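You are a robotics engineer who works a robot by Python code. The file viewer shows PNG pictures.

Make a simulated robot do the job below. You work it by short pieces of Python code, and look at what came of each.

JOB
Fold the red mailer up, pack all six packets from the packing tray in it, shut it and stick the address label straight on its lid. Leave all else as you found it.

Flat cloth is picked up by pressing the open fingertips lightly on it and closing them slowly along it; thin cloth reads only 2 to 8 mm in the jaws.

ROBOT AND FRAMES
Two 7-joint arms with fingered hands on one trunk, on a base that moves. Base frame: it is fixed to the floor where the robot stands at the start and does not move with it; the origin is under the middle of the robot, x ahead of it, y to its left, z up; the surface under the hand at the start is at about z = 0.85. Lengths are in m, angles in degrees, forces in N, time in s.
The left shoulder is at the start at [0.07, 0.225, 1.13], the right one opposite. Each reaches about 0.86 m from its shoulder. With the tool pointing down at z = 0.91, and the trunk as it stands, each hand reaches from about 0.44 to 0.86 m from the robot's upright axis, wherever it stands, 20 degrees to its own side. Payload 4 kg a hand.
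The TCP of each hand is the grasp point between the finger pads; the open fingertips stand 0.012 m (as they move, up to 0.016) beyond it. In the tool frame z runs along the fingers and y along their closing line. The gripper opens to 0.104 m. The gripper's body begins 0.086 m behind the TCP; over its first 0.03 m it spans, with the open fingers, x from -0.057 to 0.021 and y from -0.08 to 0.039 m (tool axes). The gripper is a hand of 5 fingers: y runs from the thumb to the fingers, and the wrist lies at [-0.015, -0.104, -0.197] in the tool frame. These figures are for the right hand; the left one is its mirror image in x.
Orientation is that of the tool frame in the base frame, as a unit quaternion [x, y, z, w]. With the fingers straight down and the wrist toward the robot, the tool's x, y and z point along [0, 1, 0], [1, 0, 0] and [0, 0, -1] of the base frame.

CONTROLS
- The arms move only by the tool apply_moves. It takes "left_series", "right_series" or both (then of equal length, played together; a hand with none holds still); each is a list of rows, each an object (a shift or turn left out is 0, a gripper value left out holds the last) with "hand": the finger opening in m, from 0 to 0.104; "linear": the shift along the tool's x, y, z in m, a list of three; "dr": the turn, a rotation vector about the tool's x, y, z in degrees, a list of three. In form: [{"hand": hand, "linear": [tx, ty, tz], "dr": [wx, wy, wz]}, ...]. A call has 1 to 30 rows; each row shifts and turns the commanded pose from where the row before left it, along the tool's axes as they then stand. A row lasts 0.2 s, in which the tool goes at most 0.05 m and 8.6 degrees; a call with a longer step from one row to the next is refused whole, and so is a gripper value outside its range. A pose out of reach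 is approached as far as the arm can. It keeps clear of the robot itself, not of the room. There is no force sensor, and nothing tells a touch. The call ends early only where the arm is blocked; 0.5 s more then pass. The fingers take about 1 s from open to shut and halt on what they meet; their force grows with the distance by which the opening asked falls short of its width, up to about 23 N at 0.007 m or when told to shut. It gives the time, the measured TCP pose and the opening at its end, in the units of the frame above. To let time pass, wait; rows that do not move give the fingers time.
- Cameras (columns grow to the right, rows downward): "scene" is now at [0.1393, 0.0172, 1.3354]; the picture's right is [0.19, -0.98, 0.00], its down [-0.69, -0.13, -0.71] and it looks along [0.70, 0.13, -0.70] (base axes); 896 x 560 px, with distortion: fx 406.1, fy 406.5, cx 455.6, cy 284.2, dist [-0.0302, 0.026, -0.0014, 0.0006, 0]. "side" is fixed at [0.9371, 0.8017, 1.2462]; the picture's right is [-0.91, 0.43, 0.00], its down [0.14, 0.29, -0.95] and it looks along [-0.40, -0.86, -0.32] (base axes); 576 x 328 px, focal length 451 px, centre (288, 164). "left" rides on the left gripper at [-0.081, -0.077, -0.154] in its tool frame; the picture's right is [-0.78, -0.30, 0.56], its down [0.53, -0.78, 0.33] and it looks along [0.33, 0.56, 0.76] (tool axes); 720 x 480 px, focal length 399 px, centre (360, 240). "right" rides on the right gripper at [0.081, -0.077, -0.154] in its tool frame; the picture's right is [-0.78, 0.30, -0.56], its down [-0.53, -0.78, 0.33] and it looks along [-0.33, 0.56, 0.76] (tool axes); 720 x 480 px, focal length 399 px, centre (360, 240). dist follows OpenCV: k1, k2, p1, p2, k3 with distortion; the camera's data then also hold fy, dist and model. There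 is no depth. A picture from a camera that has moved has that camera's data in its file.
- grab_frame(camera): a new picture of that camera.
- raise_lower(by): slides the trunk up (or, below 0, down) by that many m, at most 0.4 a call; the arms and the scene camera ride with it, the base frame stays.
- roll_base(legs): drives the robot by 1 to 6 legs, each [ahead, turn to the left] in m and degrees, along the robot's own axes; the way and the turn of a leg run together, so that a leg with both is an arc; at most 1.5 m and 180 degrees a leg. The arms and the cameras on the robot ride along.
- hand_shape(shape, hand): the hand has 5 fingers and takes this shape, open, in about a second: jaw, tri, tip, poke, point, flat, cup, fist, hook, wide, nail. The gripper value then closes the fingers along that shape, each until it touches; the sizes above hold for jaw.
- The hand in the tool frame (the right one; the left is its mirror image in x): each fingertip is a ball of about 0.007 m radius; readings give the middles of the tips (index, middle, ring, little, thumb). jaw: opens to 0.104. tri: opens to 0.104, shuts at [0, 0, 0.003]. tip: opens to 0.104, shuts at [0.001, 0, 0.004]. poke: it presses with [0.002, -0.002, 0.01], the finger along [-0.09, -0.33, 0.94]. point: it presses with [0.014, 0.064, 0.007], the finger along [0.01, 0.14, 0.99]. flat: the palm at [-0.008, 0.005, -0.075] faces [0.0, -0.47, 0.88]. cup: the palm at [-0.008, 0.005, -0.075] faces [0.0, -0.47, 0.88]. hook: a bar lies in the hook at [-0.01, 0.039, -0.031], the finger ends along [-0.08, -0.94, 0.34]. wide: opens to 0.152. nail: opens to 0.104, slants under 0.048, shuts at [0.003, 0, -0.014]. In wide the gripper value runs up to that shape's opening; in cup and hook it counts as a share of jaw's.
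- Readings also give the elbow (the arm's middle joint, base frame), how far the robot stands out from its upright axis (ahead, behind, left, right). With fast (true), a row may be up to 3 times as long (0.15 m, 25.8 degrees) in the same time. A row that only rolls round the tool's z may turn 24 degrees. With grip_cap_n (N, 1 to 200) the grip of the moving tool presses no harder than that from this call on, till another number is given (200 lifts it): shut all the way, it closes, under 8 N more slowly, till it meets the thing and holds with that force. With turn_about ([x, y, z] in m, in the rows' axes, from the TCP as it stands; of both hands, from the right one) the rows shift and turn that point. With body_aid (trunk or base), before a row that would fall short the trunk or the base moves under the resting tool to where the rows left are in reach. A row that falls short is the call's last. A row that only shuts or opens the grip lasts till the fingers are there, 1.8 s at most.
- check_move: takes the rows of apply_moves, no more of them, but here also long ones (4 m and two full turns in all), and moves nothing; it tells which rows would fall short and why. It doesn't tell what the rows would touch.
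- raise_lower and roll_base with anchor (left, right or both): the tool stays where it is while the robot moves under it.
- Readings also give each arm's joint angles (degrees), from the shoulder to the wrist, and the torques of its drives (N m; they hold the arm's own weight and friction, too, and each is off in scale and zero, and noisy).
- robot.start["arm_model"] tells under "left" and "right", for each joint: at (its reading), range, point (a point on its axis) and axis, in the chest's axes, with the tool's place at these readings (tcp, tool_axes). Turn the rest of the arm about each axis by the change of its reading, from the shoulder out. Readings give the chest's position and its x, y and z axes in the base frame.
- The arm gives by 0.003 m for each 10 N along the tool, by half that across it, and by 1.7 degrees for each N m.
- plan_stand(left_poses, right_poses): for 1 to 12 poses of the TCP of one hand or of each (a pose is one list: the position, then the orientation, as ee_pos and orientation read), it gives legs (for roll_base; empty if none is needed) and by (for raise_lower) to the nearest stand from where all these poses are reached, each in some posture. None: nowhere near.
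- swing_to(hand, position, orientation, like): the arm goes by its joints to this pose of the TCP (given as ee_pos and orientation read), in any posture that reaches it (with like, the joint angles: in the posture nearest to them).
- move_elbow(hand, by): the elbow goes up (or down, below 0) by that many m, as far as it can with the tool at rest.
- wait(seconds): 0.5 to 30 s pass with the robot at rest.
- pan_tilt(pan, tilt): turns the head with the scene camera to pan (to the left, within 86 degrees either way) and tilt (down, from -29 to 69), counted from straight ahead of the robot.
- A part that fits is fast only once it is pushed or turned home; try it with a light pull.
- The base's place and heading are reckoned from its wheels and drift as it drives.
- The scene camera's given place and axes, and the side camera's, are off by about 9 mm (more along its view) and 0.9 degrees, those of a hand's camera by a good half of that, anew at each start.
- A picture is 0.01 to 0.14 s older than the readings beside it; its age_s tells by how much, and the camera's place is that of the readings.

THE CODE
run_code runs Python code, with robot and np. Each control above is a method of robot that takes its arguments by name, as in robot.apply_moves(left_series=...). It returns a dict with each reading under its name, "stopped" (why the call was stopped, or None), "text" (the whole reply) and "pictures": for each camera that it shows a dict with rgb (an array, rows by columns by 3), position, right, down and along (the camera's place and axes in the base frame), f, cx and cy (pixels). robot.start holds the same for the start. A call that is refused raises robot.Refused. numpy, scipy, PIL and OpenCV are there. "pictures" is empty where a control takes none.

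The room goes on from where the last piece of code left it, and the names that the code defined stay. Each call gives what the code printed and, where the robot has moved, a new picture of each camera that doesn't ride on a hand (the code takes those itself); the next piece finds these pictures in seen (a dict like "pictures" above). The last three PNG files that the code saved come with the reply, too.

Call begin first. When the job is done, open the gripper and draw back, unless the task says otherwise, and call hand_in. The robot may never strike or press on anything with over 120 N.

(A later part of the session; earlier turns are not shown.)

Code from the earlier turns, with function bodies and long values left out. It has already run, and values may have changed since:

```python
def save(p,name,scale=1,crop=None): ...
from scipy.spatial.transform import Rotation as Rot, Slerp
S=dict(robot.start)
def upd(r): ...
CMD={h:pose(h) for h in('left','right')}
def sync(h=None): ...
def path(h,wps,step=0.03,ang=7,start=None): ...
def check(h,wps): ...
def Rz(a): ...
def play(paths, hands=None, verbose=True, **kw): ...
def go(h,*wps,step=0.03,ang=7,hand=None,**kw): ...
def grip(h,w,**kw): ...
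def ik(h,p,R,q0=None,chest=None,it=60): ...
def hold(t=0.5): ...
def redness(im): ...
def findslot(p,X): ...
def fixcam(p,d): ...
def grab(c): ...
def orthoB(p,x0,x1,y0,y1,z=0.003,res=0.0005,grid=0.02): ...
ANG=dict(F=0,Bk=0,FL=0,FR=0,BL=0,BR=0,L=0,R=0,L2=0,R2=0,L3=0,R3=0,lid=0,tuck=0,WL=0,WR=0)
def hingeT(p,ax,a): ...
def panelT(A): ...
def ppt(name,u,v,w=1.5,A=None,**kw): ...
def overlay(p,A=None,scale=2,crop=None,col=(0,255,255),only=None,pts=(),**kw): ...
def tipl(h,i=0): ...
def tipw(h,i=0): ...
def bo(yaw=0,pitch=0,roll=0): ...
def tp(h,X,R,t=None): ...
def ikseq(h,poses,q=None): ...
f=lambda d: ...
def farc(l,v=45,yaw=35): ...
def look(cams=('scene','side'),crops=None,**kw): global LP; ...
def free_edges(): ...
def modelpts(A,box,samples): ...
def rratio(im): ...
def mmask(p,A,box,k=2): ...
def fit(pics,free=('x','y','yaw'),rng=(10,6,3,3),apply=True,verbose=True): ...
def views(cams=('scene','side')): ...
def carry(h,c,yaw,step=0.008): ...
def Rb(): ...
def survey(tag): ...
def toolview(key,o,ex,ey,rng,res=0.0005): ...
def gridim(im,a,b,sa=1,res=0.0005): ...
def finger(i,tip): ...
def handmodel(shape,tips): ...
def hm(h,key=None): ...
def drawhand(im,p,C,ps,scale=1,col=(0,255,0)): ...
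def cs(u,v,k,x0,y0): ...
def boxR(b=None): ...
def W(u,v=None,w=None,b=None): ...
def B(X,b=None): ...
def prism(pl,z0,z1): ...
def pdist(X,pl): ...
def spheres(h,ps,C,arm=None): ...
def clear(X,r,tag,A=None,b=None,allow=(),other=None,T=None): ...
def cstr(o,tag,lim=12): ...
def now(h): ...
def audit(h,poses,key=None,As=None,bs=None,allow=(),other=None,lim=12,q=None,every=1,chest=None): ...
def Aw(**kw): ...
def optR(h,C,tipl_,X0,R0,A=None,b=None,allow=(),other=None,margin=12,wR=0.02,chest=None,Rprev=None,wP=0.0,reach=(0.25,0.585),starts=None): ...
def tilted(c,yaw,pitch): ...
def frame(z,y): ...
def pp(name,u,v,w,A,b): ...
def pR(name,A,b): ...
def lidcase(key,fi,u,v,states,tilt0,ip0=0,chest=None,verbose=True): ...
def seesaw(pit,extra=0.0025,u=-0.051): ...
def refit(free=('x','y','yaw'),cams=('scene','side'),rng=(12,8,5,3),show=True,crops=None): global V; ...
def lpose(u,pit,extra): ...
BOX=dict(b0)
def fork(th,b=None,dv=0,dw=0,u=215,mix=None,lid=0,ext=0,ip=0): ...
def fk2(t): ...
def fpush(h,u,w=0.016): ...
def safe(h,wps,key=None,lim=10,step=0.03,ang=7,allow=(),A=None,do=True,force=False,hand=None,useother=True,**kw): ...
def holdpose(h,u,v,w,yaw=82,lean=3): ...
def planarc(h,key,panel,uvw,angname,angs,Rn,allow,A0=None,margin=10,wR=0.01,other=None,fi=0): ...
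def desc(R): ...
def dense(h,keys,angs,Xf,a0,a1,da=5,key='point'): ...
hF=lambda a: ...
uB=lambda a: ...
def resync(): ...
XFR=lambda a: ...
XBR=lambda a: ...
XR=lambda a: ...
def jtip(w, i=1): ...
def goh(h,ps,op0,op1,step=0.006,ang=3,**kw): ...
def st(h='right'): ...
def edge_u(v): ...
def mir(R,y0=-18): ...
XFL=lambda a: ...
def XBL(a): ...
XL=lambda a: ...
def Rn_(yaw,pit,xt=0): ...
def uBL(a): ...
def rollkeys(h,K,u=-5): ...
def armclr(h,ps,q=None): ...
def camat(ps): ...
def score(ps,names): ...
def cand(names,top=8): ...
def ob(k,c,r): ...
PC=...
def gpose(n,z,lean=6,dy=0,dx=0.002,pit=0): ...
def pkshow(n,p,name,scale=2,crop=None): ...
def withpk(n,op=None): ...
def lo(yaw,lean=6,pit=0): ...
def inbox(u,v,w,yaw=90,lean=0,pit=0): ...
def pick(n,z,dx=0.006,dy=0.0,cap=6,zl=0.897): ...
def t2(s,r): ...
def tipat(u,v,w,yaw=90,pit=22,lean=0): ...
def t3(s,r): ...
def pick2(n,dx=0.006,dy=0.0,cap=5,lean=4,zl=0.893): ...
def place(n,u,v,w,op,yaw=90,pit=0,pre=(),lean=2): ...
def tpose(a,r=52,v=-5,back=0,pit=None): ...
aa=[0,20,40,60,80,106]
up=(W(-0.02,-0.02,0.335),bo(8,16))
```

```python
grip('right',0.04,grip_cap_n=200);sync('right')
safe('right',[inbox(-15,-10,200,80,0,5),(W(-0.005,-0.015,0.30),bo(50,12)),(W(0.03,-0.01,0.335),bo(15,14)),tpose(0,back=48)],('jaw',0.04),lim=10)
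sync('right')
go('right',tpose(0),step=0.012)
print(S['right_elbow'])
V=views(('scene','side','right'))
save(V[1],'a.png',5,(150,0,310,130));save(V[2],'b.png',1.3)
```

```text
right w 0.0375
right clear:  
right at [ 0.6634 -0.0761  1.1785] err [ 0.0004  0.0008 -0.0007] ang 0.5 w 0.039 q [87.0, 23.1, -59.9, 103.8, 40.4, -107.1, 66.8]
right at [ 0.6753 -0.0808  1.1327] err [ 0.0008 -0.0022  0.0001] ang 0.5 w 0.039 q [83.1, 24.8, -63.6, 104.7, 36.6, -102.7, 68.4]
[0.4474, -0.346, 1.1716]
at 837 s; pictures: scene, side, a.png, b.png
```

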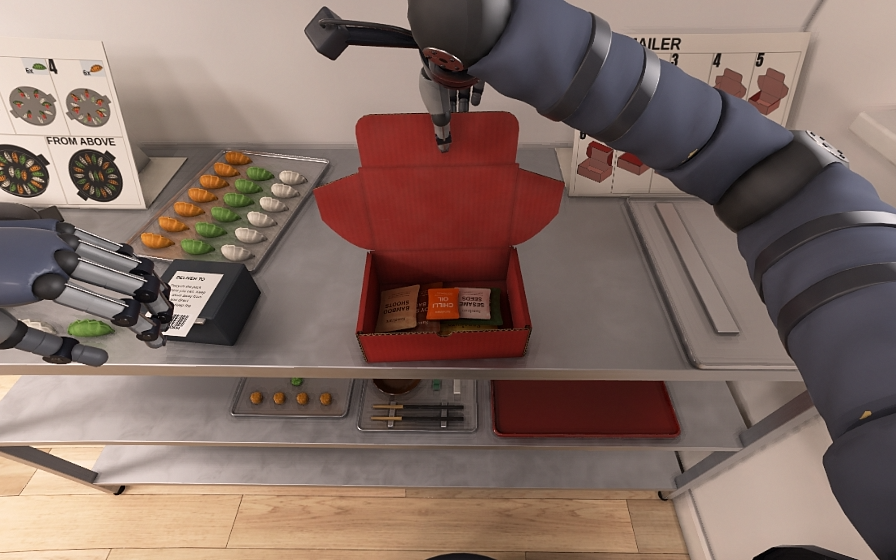

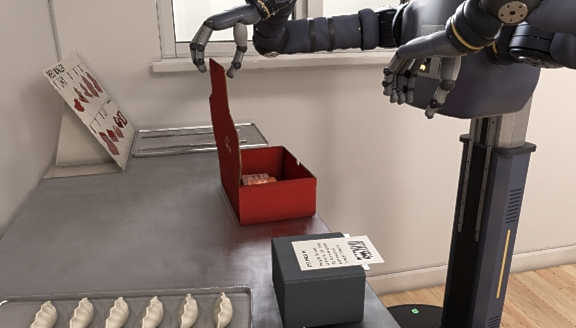

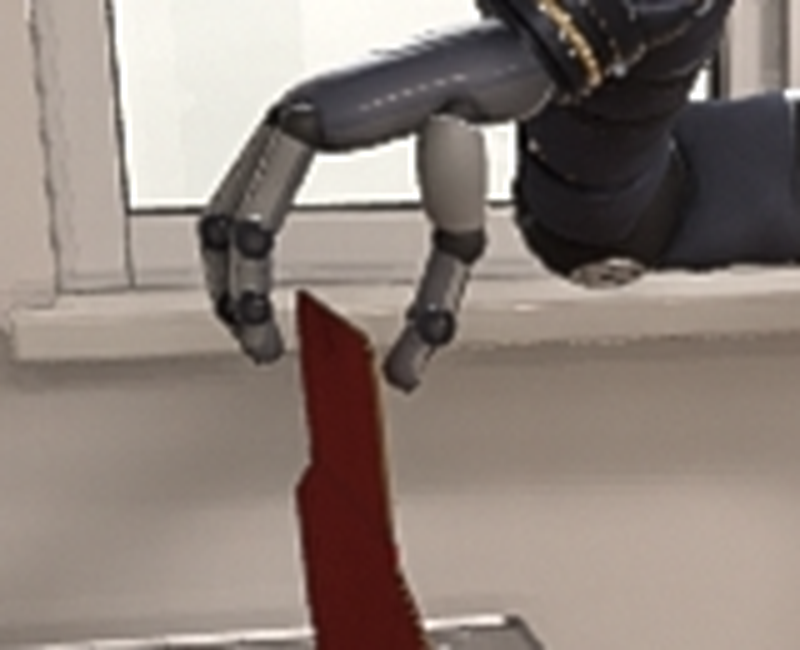

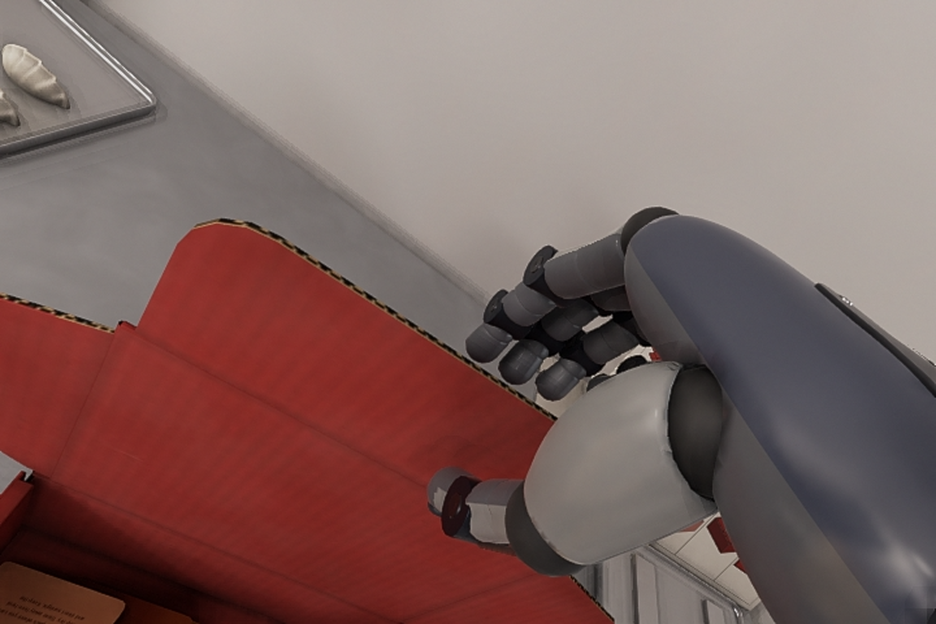

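```python
def tpose(a,r=52,v=-5,back=0,pit=None):
    R=bo(0,np.interp(a,[0,50,106],[14,52,82]) if pit is None else pit)@Rz(-4)
    return (pp('tuck',303+r,v,1.5,Aw(tuck=a),BOX)-R@np.array([0,0,0.003+back/1000]),R)
go('right',tpose(0),verbose=False)
grip('right',0.0,grip_cap_n=14);hold(0.5);st()
go('right',*[tpose(a) for a in np.linspace(0,45,10)],step=0.006,ang=4);st()
ANG['tuck']=45
refit(('x','y','yaw','lid','tuck'),cams=('scene','side','left'),rng=(10,6,4,3),crops={'side':(150,10,350,240)})
```

```text
right w 0.0
TCP [ 90.3  -6.6 282.6] err [ 1.6 -1.6 -0. ] w 0.0000 [[95.4, -1.6, 279.5], [95.1, -17.5, 280.4], [82.5, -8.4, 277.2]]
right at [ 0.6337 -0.0732  1.1242] err [-0.0022 -0.0001  0.006 ] ang 0.8 w 0.0005 q [75.8, 30.4, -81.5, 127.7, -6.2, -101.7, 79.1]
TCP [ 47.6  -5.4 274.2] err [-2.2 -0.4  6. ] w 0.0005 [[53.5, 2.1, 275.5], [53.0, -15.8, 274.7], [44.2, -4.4, 266.4]]
fit n [160, 365, 139] med 0.59 c [ 0.5926 -0.0554  0.85  ] yaw -14.93 {'lid': np.float64(7.7), 'tuck': np.float64(23.1)}
at 843 s; pictures: scene, side, a.png, b.png, c.png
```

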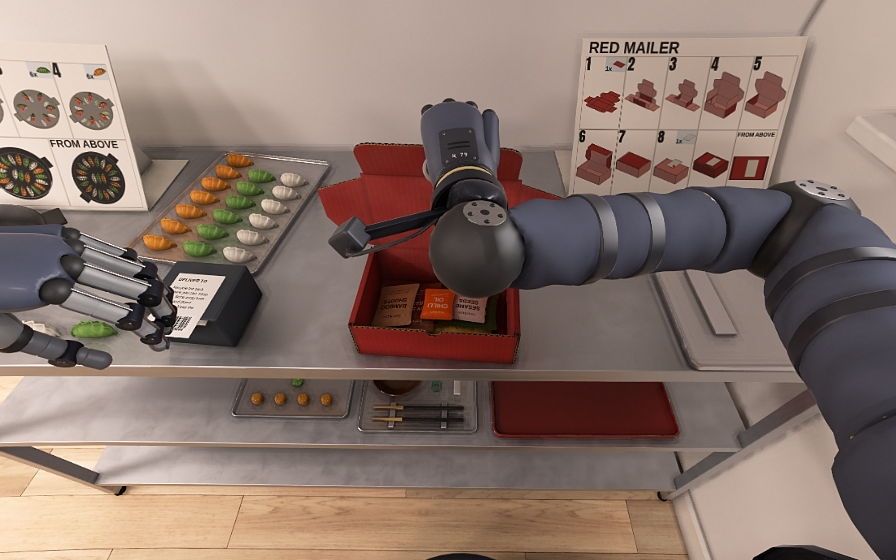

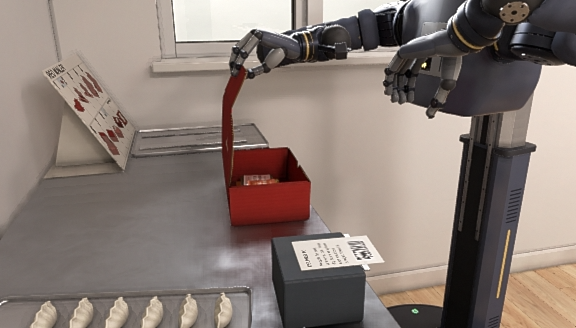

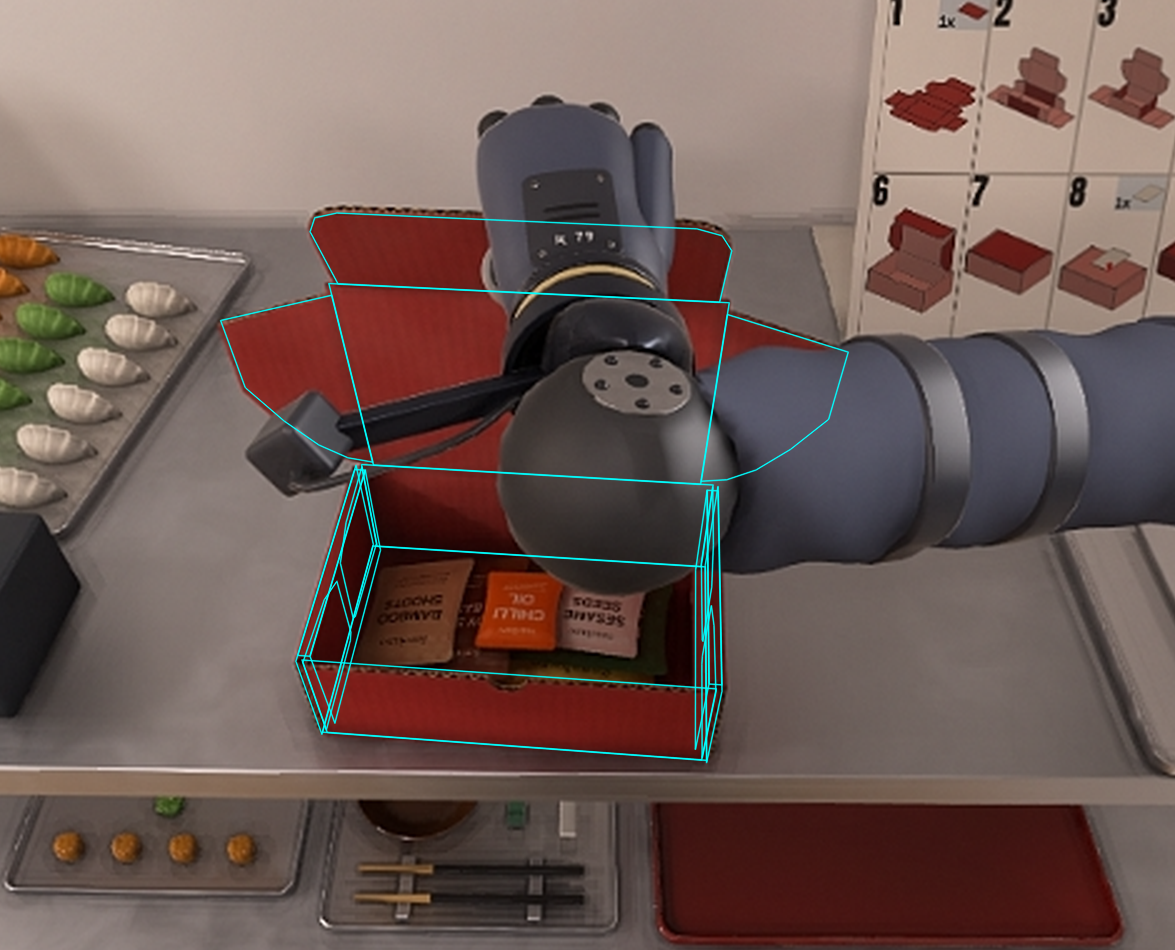

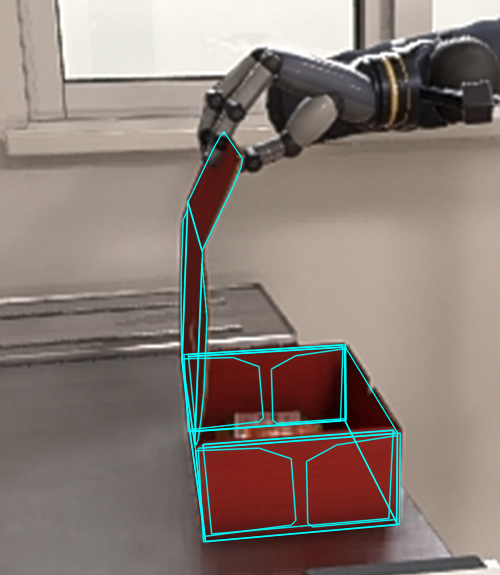

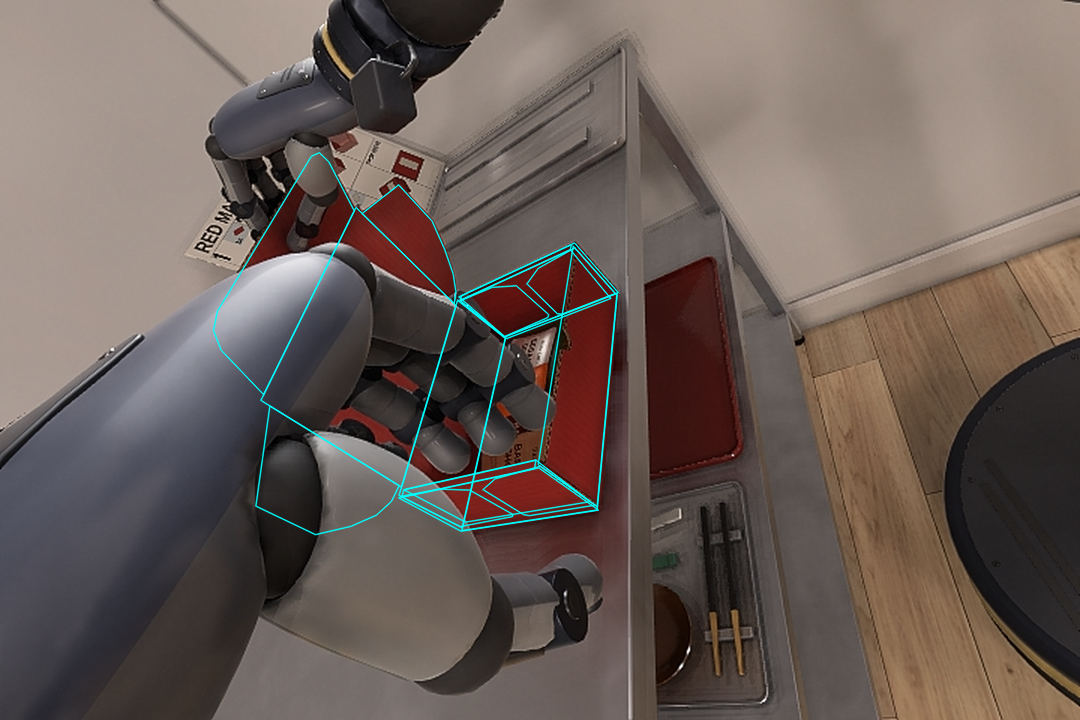

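```python
ANG['lid']=0
def tpose(a,r=49,v=-6,back=0,pit=None):
    R=bo(np.interp(a,[45,106],[7,4]),np.interp(a,[0,50,106],[14,52,82]) if pit is None else pit)@Rz(np.interp(a,[45,106],[-4,-8]))
    return (pp('tuck',303+r,v,1.5,Aw(tuck=a,lid=0),BOX)-R@np.array([0,0,0.003+back/1000]),R)
go('right',*[tpose(a) for a in np.linspace(48,80,8)],step=0.006,ang=4);st()
ANG['tuck']=75
refit(('x','y','yaw','lid','tuck'),cams=('scene','side','left'),rng=(10,6,4,3),crops={'side':(150,10,350,240)})
```

```text
right at [ 0.6247 -0.0709  1.0932] err [-0.0015 -0.      0.0036] ang 0.8 w 0.0 q [69.5, 29.8, -97.0, 124.3, -39.4, -102.5, 83.8]
TCP [ 35.   -6.7 243.2] err [-1.5 -0.4  3.6] w 0.0000 [[40.2, 0.8, 245.5], [41.1, -16.8, 246.2], [34.5, -8.2, 234.4]]
fit n [150, 347, 120] med 0.68 c [ 0.5941 -0.0557  0.85  ] yaw -15.38 {'lid': np.float64(1.7), 'tuck': np.float64(71.4)}
at 845 s; pictures: scene, side, a.png, b.png, c.png
```

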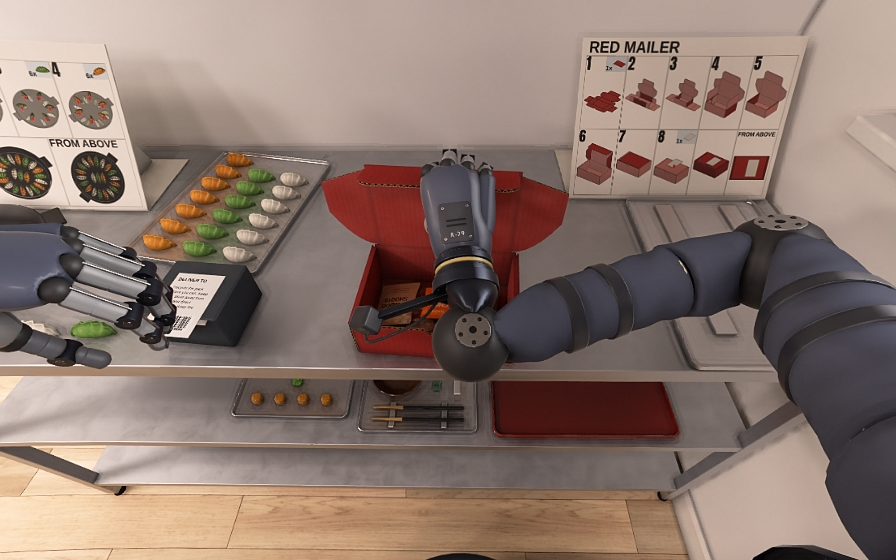

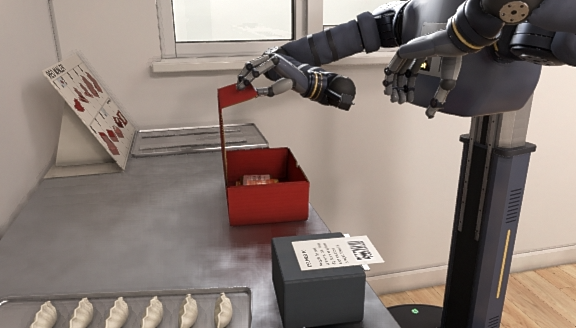

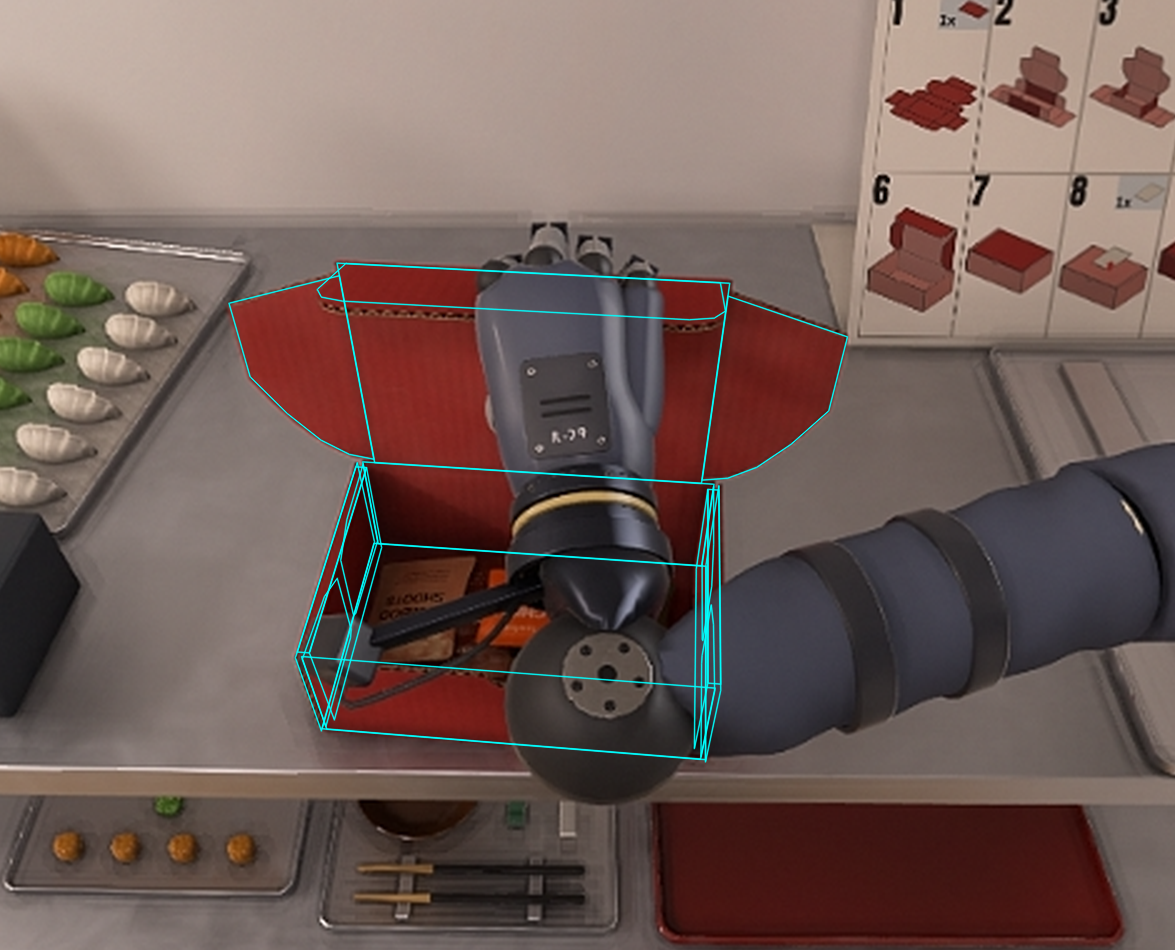

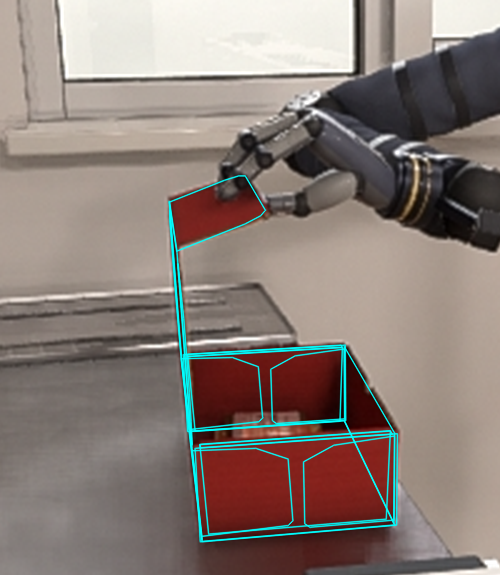

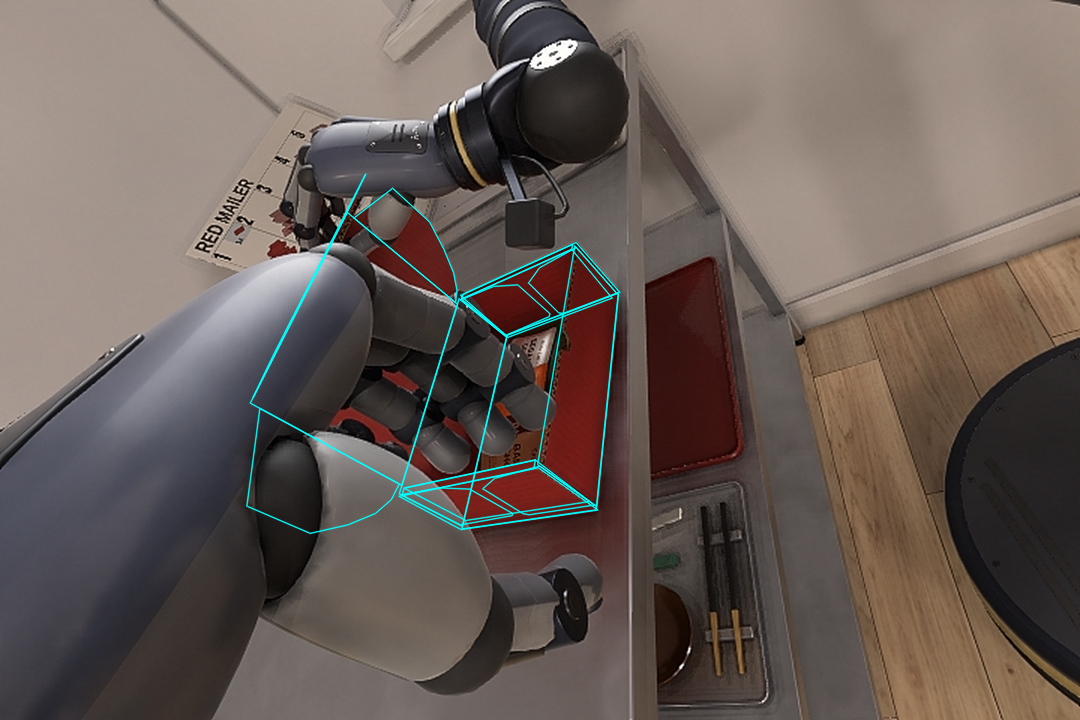

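```python
def tpose(a,r=48,v=-6,back=0,pit=None):
    R=bo(np.interp(a,[45,106],[7.4,4]),np.interp(a,[0,50,80,112],[14,52,68,87]) if pit is None else pit)@Rz(np.interp(a,[45,106],[-4,-8]))
    return (pp('tuck',303+r,v,1.5,Aw(tuck=a,lid=0),BOX)-R@np.array([0,0,0.003+back/1000]),R)
go('right',*[tpose(a) for a in np.linspace(82,111,7)],step=0.006,ang=4);st()
ANG['tuck']=105
refit(('x','y','yaw','lid','tuck'),cams=('scene','side','left'),rng=(10,6,4,3),show=False)
save(overlay(V[1],scale=4,crop=(180,40,350,240)),'a.png')
ANG['lid']=0
go('right',*[tpose(a) for a in np.linspace(106,74,6)],step=0.008,ang=5)
grip('right',0.045,grip_cap_n=200);sync('right')
go('right',tpose(74,back=55),step=0.015)
ANG['tuck']=70
refit(('x','y','yaw','lid','tuck'),cams=('scene','side','left'),rng=(10,6,4,3),show=False)
save(overlay(V[1],scale=4,crop=(180,40,350,240)),'b.png')
```

```text
right at [ 0.6273 -0.0724  1.0671] err [-0.0023 -0.0005  0.0043] ang 1.2 w 0.0 q [59.2, 28.5, -99.4, 110.4, -67.6, -99.0, 88.2]
TCP [ 36.5  -7.3 217.1] err [-2.  -1.1  4.3] w 0.0000 [[39.6, 0.8, 220.4], [41.0, -17.5, 222.2], [39.5, -7.7, 207.5]]
fit n [177, 387, 96] med 0.63 c [ 0.5938 -0.0562  0.85  ] yaw -15.35 {'lid': np.float64(0.1), 'tuck': np.float64(104.6)}
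right at [ 0.631  -0.0735  1.0943] err [ 0.0013 -0.0009 -0.0001] ang 0.8 w 0.0 q [61.5, 30.2, -85.8, 124.7, -38.9, -96.9, 77.1]
right w 0.0442
right at [ 0.5795 -0.0637  1.1191] err [-0.0011  0.0006  0.0013] ang 0.3 w 0.0443 q [56.0, 26.2, -80.5, 133.6, -42.9, -103.0, 65.4]
fit n [154, 389, 135] med 0.67 c [ 0.5929 -0.0564  0.85  ] yaw -15.66 {'lid': np.float64(-0.7), 'tuck': np.float64(67.6)}
at 851 s; pictures: scene, side, a.png, b.png
```

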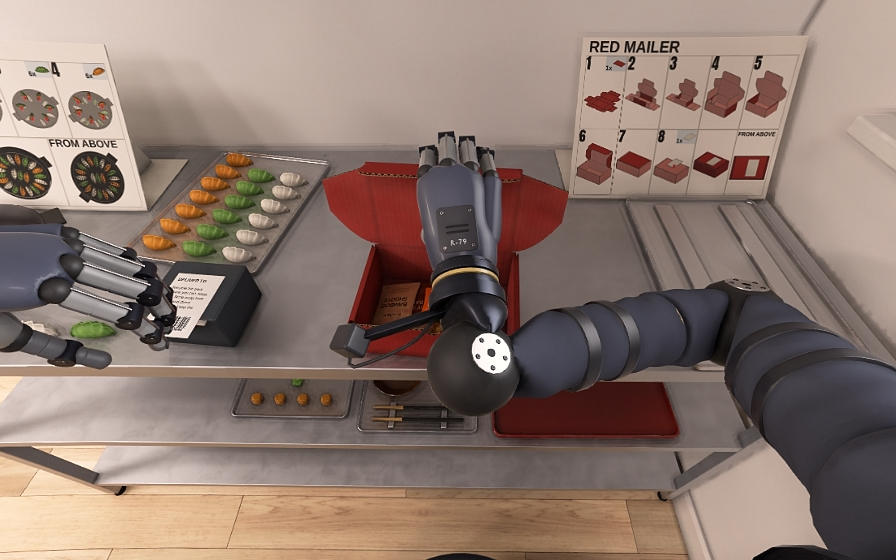

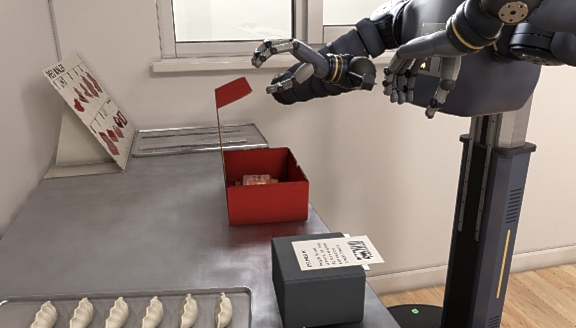

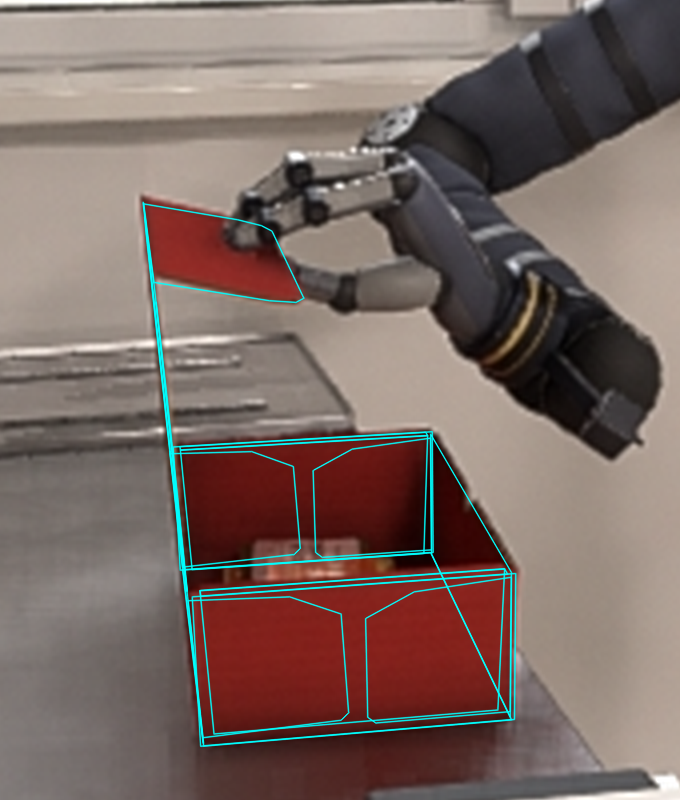

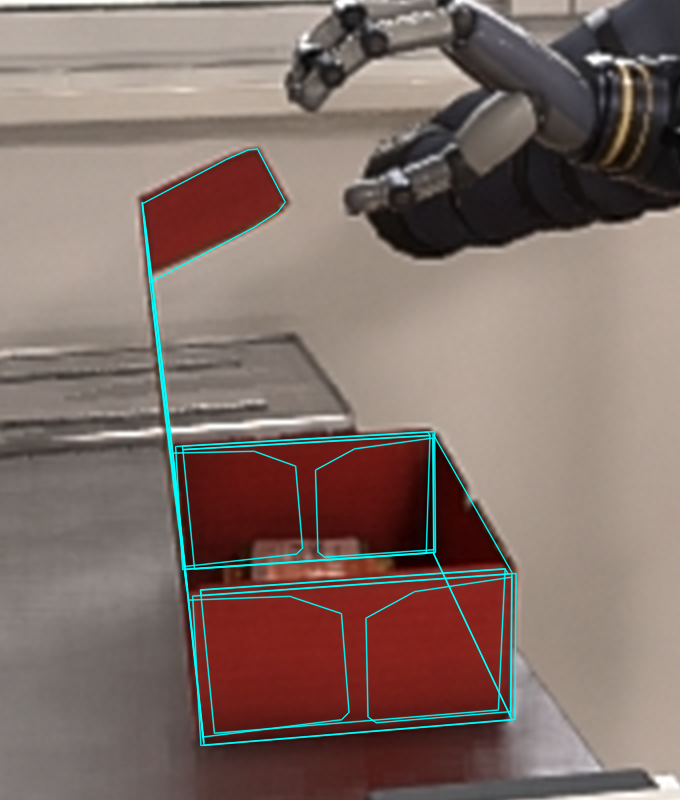

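```python
def wpose(h,a,th,s_=103,d=49,back=0,tilt=28,lam=None,b=None):
    sg=1 if h=='left' else -1;n='WL' if sg>0 else 'WR';b=b or BOX
    A=Aw(**{n:a,'lid':th});T=panelT(A)[n];Rw=Rz(b['yaw'])@T[:3,:3]
    es,dd,nn=Rw[:,0],sg*Rw[:,1],Rw[:,2]
    if lam is None: lam=np.interp(a,[0,45,95],[12,2,-30])
    Rl=Rot.from_rotvec(np.radians(lam)*sg*es).as_matrix()
    y=Rl@(-nn);z=Rl@(-dd*np.cos(np.radians(tilt))-es*np.sin(np.radians(tilt)))
    R=np.c_[np.cross(y,z),y,z]@Rz(7*sg)
    X=pp(n,154+s_,sg*(107+d),1.5,A,b)
    return (X-R@np.array([0,0,0.003+back/1000]),R)
ANG.update(lid=0,tuck=68)
seq=[(0,0),(25,0),(50,0),(75,0),(94,0),(94,15),(94,30),(94,44)]
q={h:S[h+'_joint angles'] for h in('left','right')}
for a,th in seq:
    A=Aw(WL=a,WR=a,lid=th);sp={}
    for h in q:
        ps=wpose(h,a,th);q[h],e,pts=ik(h,*ps,q[h]);sp[h]=spheres(h,ps,hm(h,('jaw',0.005)),pts)+(e,ps,pts)
    for h,o in(('left','right'),('right','left')):
        X,r,tag,e,ps,pts=sp[h];c=clear(X,r,tag,A,None,[('WL',[0,1,2,3,4]),('WR',[0,1,2,3,4])],sp[o][:2])
        print(a,th,h[0],'IK%.0f'%(e*1000),q[h].round(0).astype(int),'wr',pts[5].round(2),cstr(c,tag,25))
```

```text
0 0 l IK0 [  90   44 -107   85  -13   15  168] wr [0.63 0.27 1.11] WL/idxP:-1
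0 0 r IK0 [ 36  75 -48 120  30 -23 116] wr [ 0.46 -0.35  1.11] WR/idxP:-1
25 0 l IK0 [ 100   46 -120  106   -4  -20  171] wr [0.55 0.23 1.11] WL/idxP:0
25 0 r IK0 [ 26  66 -40 134   7 -58 135] wr [ 0.41 -0.27  1.11] WR/idxP:0
50 0 l IK0 [  99   42 -119  118    5  -52  171] wr [0.49 0.17 1.11] WL/idxP:1
50 0 r IK0 [ 30  49 -45 138  -8 -91 135] wr [ 0.39 -0.19  1.11] WR/idxP:1
75 0 l IK0 [  95   37 -113  121    8  -71  171] wr [0.46 0.12 1.11] WL/thbP:-3
75 0 r IK0 [  34   37  -51  136  -18 -106  134] wr [ 0.39 -0.14  1.11] WR/thbP:-3
94 0 l IK0 [  91   31 -108  121   11  -84  171] wr [0.45 0.08 1.11] WL/thbP:-6
94 0 r IK0 [  34   27  -52  132  -28 -114  130] wr [ 0.4  -0.1   1.11] WR/thbP:-6
94 15 l IK0 [  71   34 -104  123  -20  -89  171] wr [0.41 0.09 1.04] WL/thbP:-6
94 15 r IK0 [  28   30  -64  130  -49 -108  141] wr [ 0.36 -0.09  1.04] WR/thbP:-6
94 30 l IK0 [ 46  35 -90 116 -53 -82 171] wr [0.39 0.1  0.96] WL/thbP:-6
94 30 r IK0 [  24   32  -73  122  -69 -105  154] wr [ 0.34 -0.08  0.96] WR/thbP:-6
94 44 l IK24 [  6  21 -48 109 -90 -50 171] wr [0.39 0.09 0.91] WL/thbP:-6 L/ring:13 L2/ring:13 L3/ring:14 F/thbP:15 FL/thbP:22
94 44 r IK0 [  22   31  -78  109  -83 -106  167] wr [ 0.34 -0.08  0.88] WR/thbP:-6 R/ring:13 R2/ring:13 R3/ring:14 F/thbP:15 FR/thbP:22
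at 851 s; pictures: none, as the robot has not moved
```

```python
B2={'c':np.array([0.608,-0.03,0.85]),'yaw':-5,'pitch':0}
def wpose(h,a,th,s_=103,d=52,back=0,tilt=28,lam=None,b=None):
    sg=1 if h=='left' else -1;n='WL' if sg>0 else 'WR';b=b or BOX
    A=Aw(**{n:a,'lid':th});T=panelT(A)[n];Rw=Rz(b['yaw'])@T[:3,:3]
    es,dd,nn=Rw[:,0],sg*Rw[:,1],Rw[:,2]
    if lam is None: lam=np.interp(a,[0,45,95],[12,2,-24])
    Rl=Rot.from_rotvec(np.radians(lam)*sg*es).as_matrix()
    y=Rl@(-nn);z=Rl@(-dd*np.cos(np.radians(tilt))-es*np.sin(np.radians(tilt)))
    R=np.c_[np.cross(y,z),y,z]@Rz(7*sg)
    X=pp(n,154+s_,sg*(107+d),1.5,A,b)
    return (X-R@np.array([0,0,0.003+back/1000]),R)
def wsim(q,seq,b,**kw):
  for a,th in seq:
    A=Aw(WL=a,WR=a,lid=th);sp={}
    for h in q:
        ps=wpose(h,a,th,b=b,**kw);q[h],e,pts=ik(h,*ps,q[h]);sp[h]=spheres(h,ps,hm(h,('jaw',0.005)),pts)+(e,ps,pts)
    for h,o in(('left','right'),('right','left')):
        X,r,tag,e,ps,pts=sp[h];c=clear(X,r,tag,A,b,[('WL',[0,1,2,3,4]),('WR',[0,1,2,3,4])],sp[o][:2])
        print(a,th,h[0],'IK%.0f'%(e*1000),q[h].round(0).astype(int),'wr',pts[5].round(2),'el',pts[3].round(2),cstr(c,tag,35))
wsim({'left':[45,35,-30,100,10,-20,100],'right':[45,35,-30,100,10,-20,100]},seq,B2,tilt=33)
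```

```text
0 0 l IK0 [ 76  54 -84  96  85 -19  61] wr [0.59 0.29 1.12] el [0.34 0.48 1.15] WL/idxP:-1
0 0 r IK0 [ 58  66 -65 107  66 -24  77] wr [ 0.53 -0.34  1.12] el [ 0.28 -0.52  1.13] WR/idxP:-1
25 0 l IK0 [ 62  54 -69 114  28 -42 117] wr [0.52 0.24 1.13] el [0.33 0.48 1.11] WL/idxP:0
25 0 r IK0 [ 45  63 -53 123  23 -49 120] wr [ 0.47 -0.28  1.13] el [ 0.27 -0.51  1.1 ] WR/idxP:0
50 0 l IK0 [ 57  45 -67 123  10 -73 133] wr [0.47 0.17 1.13] el [0.35 0.45 1.08] WL/idxP:1
50 0 r IK0 [ 44  51 -54 130   6 -81 132] wr [ 0.44 -0.2   1.13] el [ 0.31 -0.47  1.05] WR/idxP:1
75 0 l IK0 [ 57  34 -69 123   2 -94 139] wr [0.45 0.1  1.13] el [0.38 0.4  1.06] WL/thbP:-1
75 0 r IK0 [  46   38  -58  130   -4 -102  135] wr [ 0.43 -0.13  1.13] el [ 0.35 -0.41  1.03] WR/thbP:-1
94 0 l IK0 [  58   25  -71  119   -3 -107  142] wr [0.45 0.05 1.13] el [0.4  0.35 1.05] WL/thbP:-3
94 0 r IK0 [  47   27  -59  125  -13 -114  134] wr [ 0.43 -0.08  1.13] el [ 0.37 -0.36  1.01] WR/thbP:-3
94 15 l IK0 [  53   28  -82  122  -25 -105  152] wr [0.4  0.06 1.06] el [0.38 0.36 1.02] WL/thbP:-3
94 15 r IK0 [  41   31  -71  127  -34 -109  145] wr [ 0.39 -0.08  1.06] el [ 0.34 -0.38  0.99] WR/thbP:-3
94 30 l IK0 [  48   29  -91  117  -47 -104  164] wr [0.38 0.06 0.98] el [0.36 0.37 1.  ] WL/thbP:-3 L/ring:34 L2/ring:34
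94 30 r IK0 [  36   32  -80  121  -55 -106  158] wr [ 0.37 -0.08  0.98] el [ 0.31 -0.38  0.97] WR/thbP:-3 R/ring:34 R2/ring:34
94 44 l IK0 [ 27  26 -77 106 -75 -90 171] wr [0.38 0.06 0.9 ] el [0.28 0.35 0.93] WL/thbP:-3 L/ring:10 L2/ring:10 L3/ring:11 FL/ring:18 F/thbP:19
94 44 r IK0 [  33   31  -86  109  -70 -107  171] wr [ 0.36 -0.08  0.9 ] el [ 0.3  -0.38  0.96] WR/thbP:-3 R/ring:10 R2/ring:10 R3/ring:11 FR/ring:18 F/thbP:19
at 851 s; pictures: none, as the robot has not moved
```

```python
p,R=CMD['right']
ok=safe('right',[(W(-0.05,-0.07,0.26),bo(35,45)),(W(-0.045,-0.12,0.17),bo(75,12)),(W(-0.018,-0.1155,0.115),bo(90,3))],('jaw',0.045),lim=10)
ok=safe('left',[(W(-0.05,0.16,0.19),bo(-80,10)),(W(-0.018,0.1155,0.115),bo(-90,3))],('jaw',0.04),lim=10)
print(S['left_elbow'],S['right_elbow'])
```

```text
right clear: tuck/lit:9@0.50 right hand would fall short: row 1, 2, 3 (row 1: joint 4 at its end (1 is at the shoulder); short by 0.044 m and 20.0 degrees; another posture of the arm reaches the last pose; with body_aid the robot looks for a place from which the rows are in reach)
right fingertips at the last pose, as now bent (base frame): [[0.546, -0.132, 0.961], [0.563, -0.
  NOT MOVED
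left clear:  
left at [0.6069 0.06   0.966 ] err [0.0001 0.0003 0.001 ] ang 0.2 w 0.0392 q [92.5, 31.0, -102.8, 79.7, -47.4, 61.2, 108.7]
[0.4361, 0.3797, 1.2129] [0.3946, -0.3539, 1.0372]
at 854 s; pictures: scene, side
```

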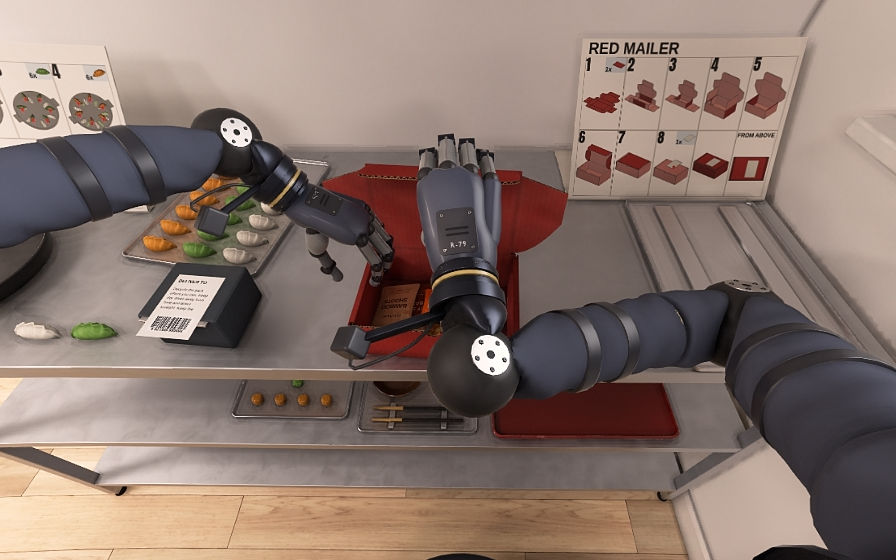

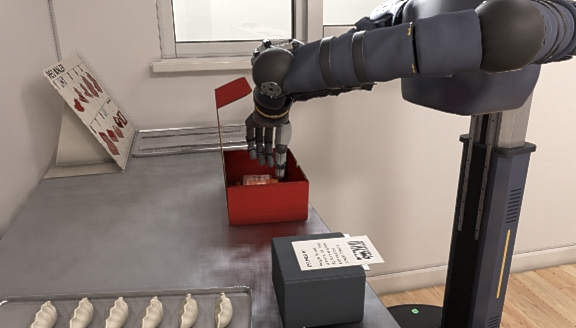

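```python
ok=safe('right',[(W(0.0,-0.03,0.315),bo(18,28)),(W(0.0,-0.13,0.32),bo(60,12)),(W(-0.04,-0.16,0.27),bo(85,8)),(W(-0.045,-0.15,0.16),bo(88,5)),(W(-0.018,-0.1155,0.115),bo(90,3))],('jaw',0.045),lim=10)
print(S['left_elbow'],S['right_elbow'])
```

```text
right clear:  
right at [ 0.5436 -0.1639  0.9627] err [-0.0008 -0.0012 -0.0023] ang 0.4 w 0.0443 q [35.8, 41.0, -24.4, 111.7, 80.5, -87.2, -29.9]
[0.432, 0.3806, 1.2107] [0.3067, -0.4345, 1.0037]
at 859 s; pictures: scene, side
```

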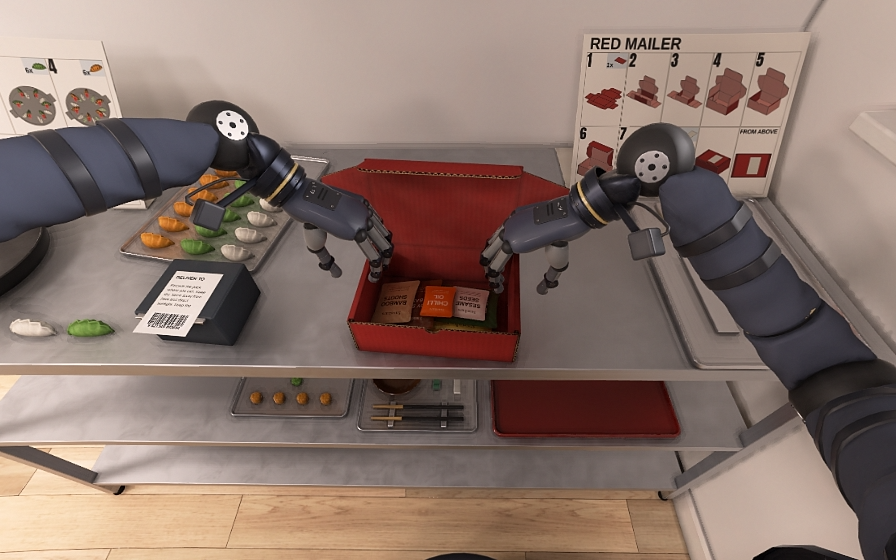

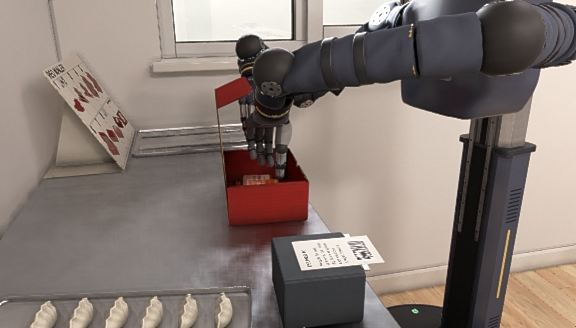

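```python
resync()
def both(wl,wr,step=0.02,ang=5,**kw):
    P={'left':path('left',wl,step,ang,start=CMD['left']),'right':path('right',wr,step,ang,start=CMD['right'])}
    return play(P,**kw)
both([(W(-0.018,0.1155,0.066),bo(-90,3))],[(W(-0.018,-0.1155,0.066),bo(90,3))],step=0.012)
upd(robot.apply_moves(left_series=[{'hand':0.0}],right_series=[{'hand':0.0}]))
st('left');st('right')
def carry2(c3,y3,n=14):
    d=y3-BOX['yaw'];P={}
    for h in('left','right'):
        p,R=CMD[h];P[h]=[]
        for t in np.linspace(0,1,n+1)[1:]:
            t=t*t*(3-2*t);P[h].append((BOX['c']+t*(c3-BOX['c'])+Rz(t*d)@(p-BOX['c']),Rz(t*d)@R))
    play(P);BOX['c']=c3.copy();BOX['yaw']=y3
carry2(B2['c'],B2['yaw'])
upd(robot.apply_moves(left_series=[{'hand':0.04}],right_series=[{'hand':0.04}]))
resync()
both([(W(-0.02,0.1155,0.115),bo(-90,3)),(W(-0.03,0.19,0.14),bo(-90,8))],[(W(-0.02,-0.1155,0.115),bo(90,3)),(W(-0.03,-0.19,0.14),bo(90,8))])
upd(robot.pan_tilt(pan=-4,tilt=45))
refit(('x','y','yaw','Bk'),cams=('scene','side','left','right'),rng=(8,5,3))
print(S['right_elbow'])
```

```text
left at [0.6051 0.0597 0.9159] err [-0.0017 -0.     -0.0001] ang 0.1 w 0.0392 q [88.2, 30.3, -103.7, 78.3, -48.8, 58.4, 105.9]
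right at [ 0.5421 -0.1626  0.918 ] err [-0.0023  0.0001  0.002 ] ang 0.1 w 0.0443 q [30.3, 40.9, -25.7, 110.6, 77.0, -82.2, -34.1]
TCP [-19.1 114.5  66.2] err [-1.1 -1.   0.2] w 0.0019 [[-31.3, 107.1, 62.6], [-8.3, 107.3, 62.6], [-21.2, 126.3, 62.3]]
TCP [ -20.1 -115.7   68. ] err [-2.1 -0.2  2. ] w 0.0024 [[-26.2, -106.1, 64.7], [-10.2, -105.8, 64.5], [-20.3, -124.6, 64.8]]
left at [0.5996 0.0853 0.9161] err [-0.0005 -0.0013  0.0001] ang 0.9 w 0.002 q [90.0, 37.1, -106.1, 86.3, -51.5, 50.6, 114.8]
right at [ 0.5793 -0.1424  0.9179] err [-0.0007  0.0011  0.0019] ang 0.7 w 0.0031 q [39.8, 34.2, -31.0, 97.5, 80.3, -87.4, -46.7]
left at [0.5944 0.1597 0.9888] err [-0.0003 -0.0022 -0.0012] ang 0.4 w 0.0396 q [94.2, 50.1, -101.0, 89.6, -45.2, 60.7, 109.8]
right at [ 0.5623 -0.2165  0.9896] err [ 0.0007  0.0002 -0.0004] ang 0.1 w 0.0382 q [39.3, 43.8, -19.6, 99.9, 94.2, -93.4, -48.6]
fit n [231, 233, 159, 168] med 0.58 c [ 0.6103 -0.0291  0.85  ] yaw -4.35 {'Bk': np.float64(87.3)}
[0.3079, -0.4469, 1.0202]
at 872 s; pictures: scene, side, a.png, b.png, c.png
```

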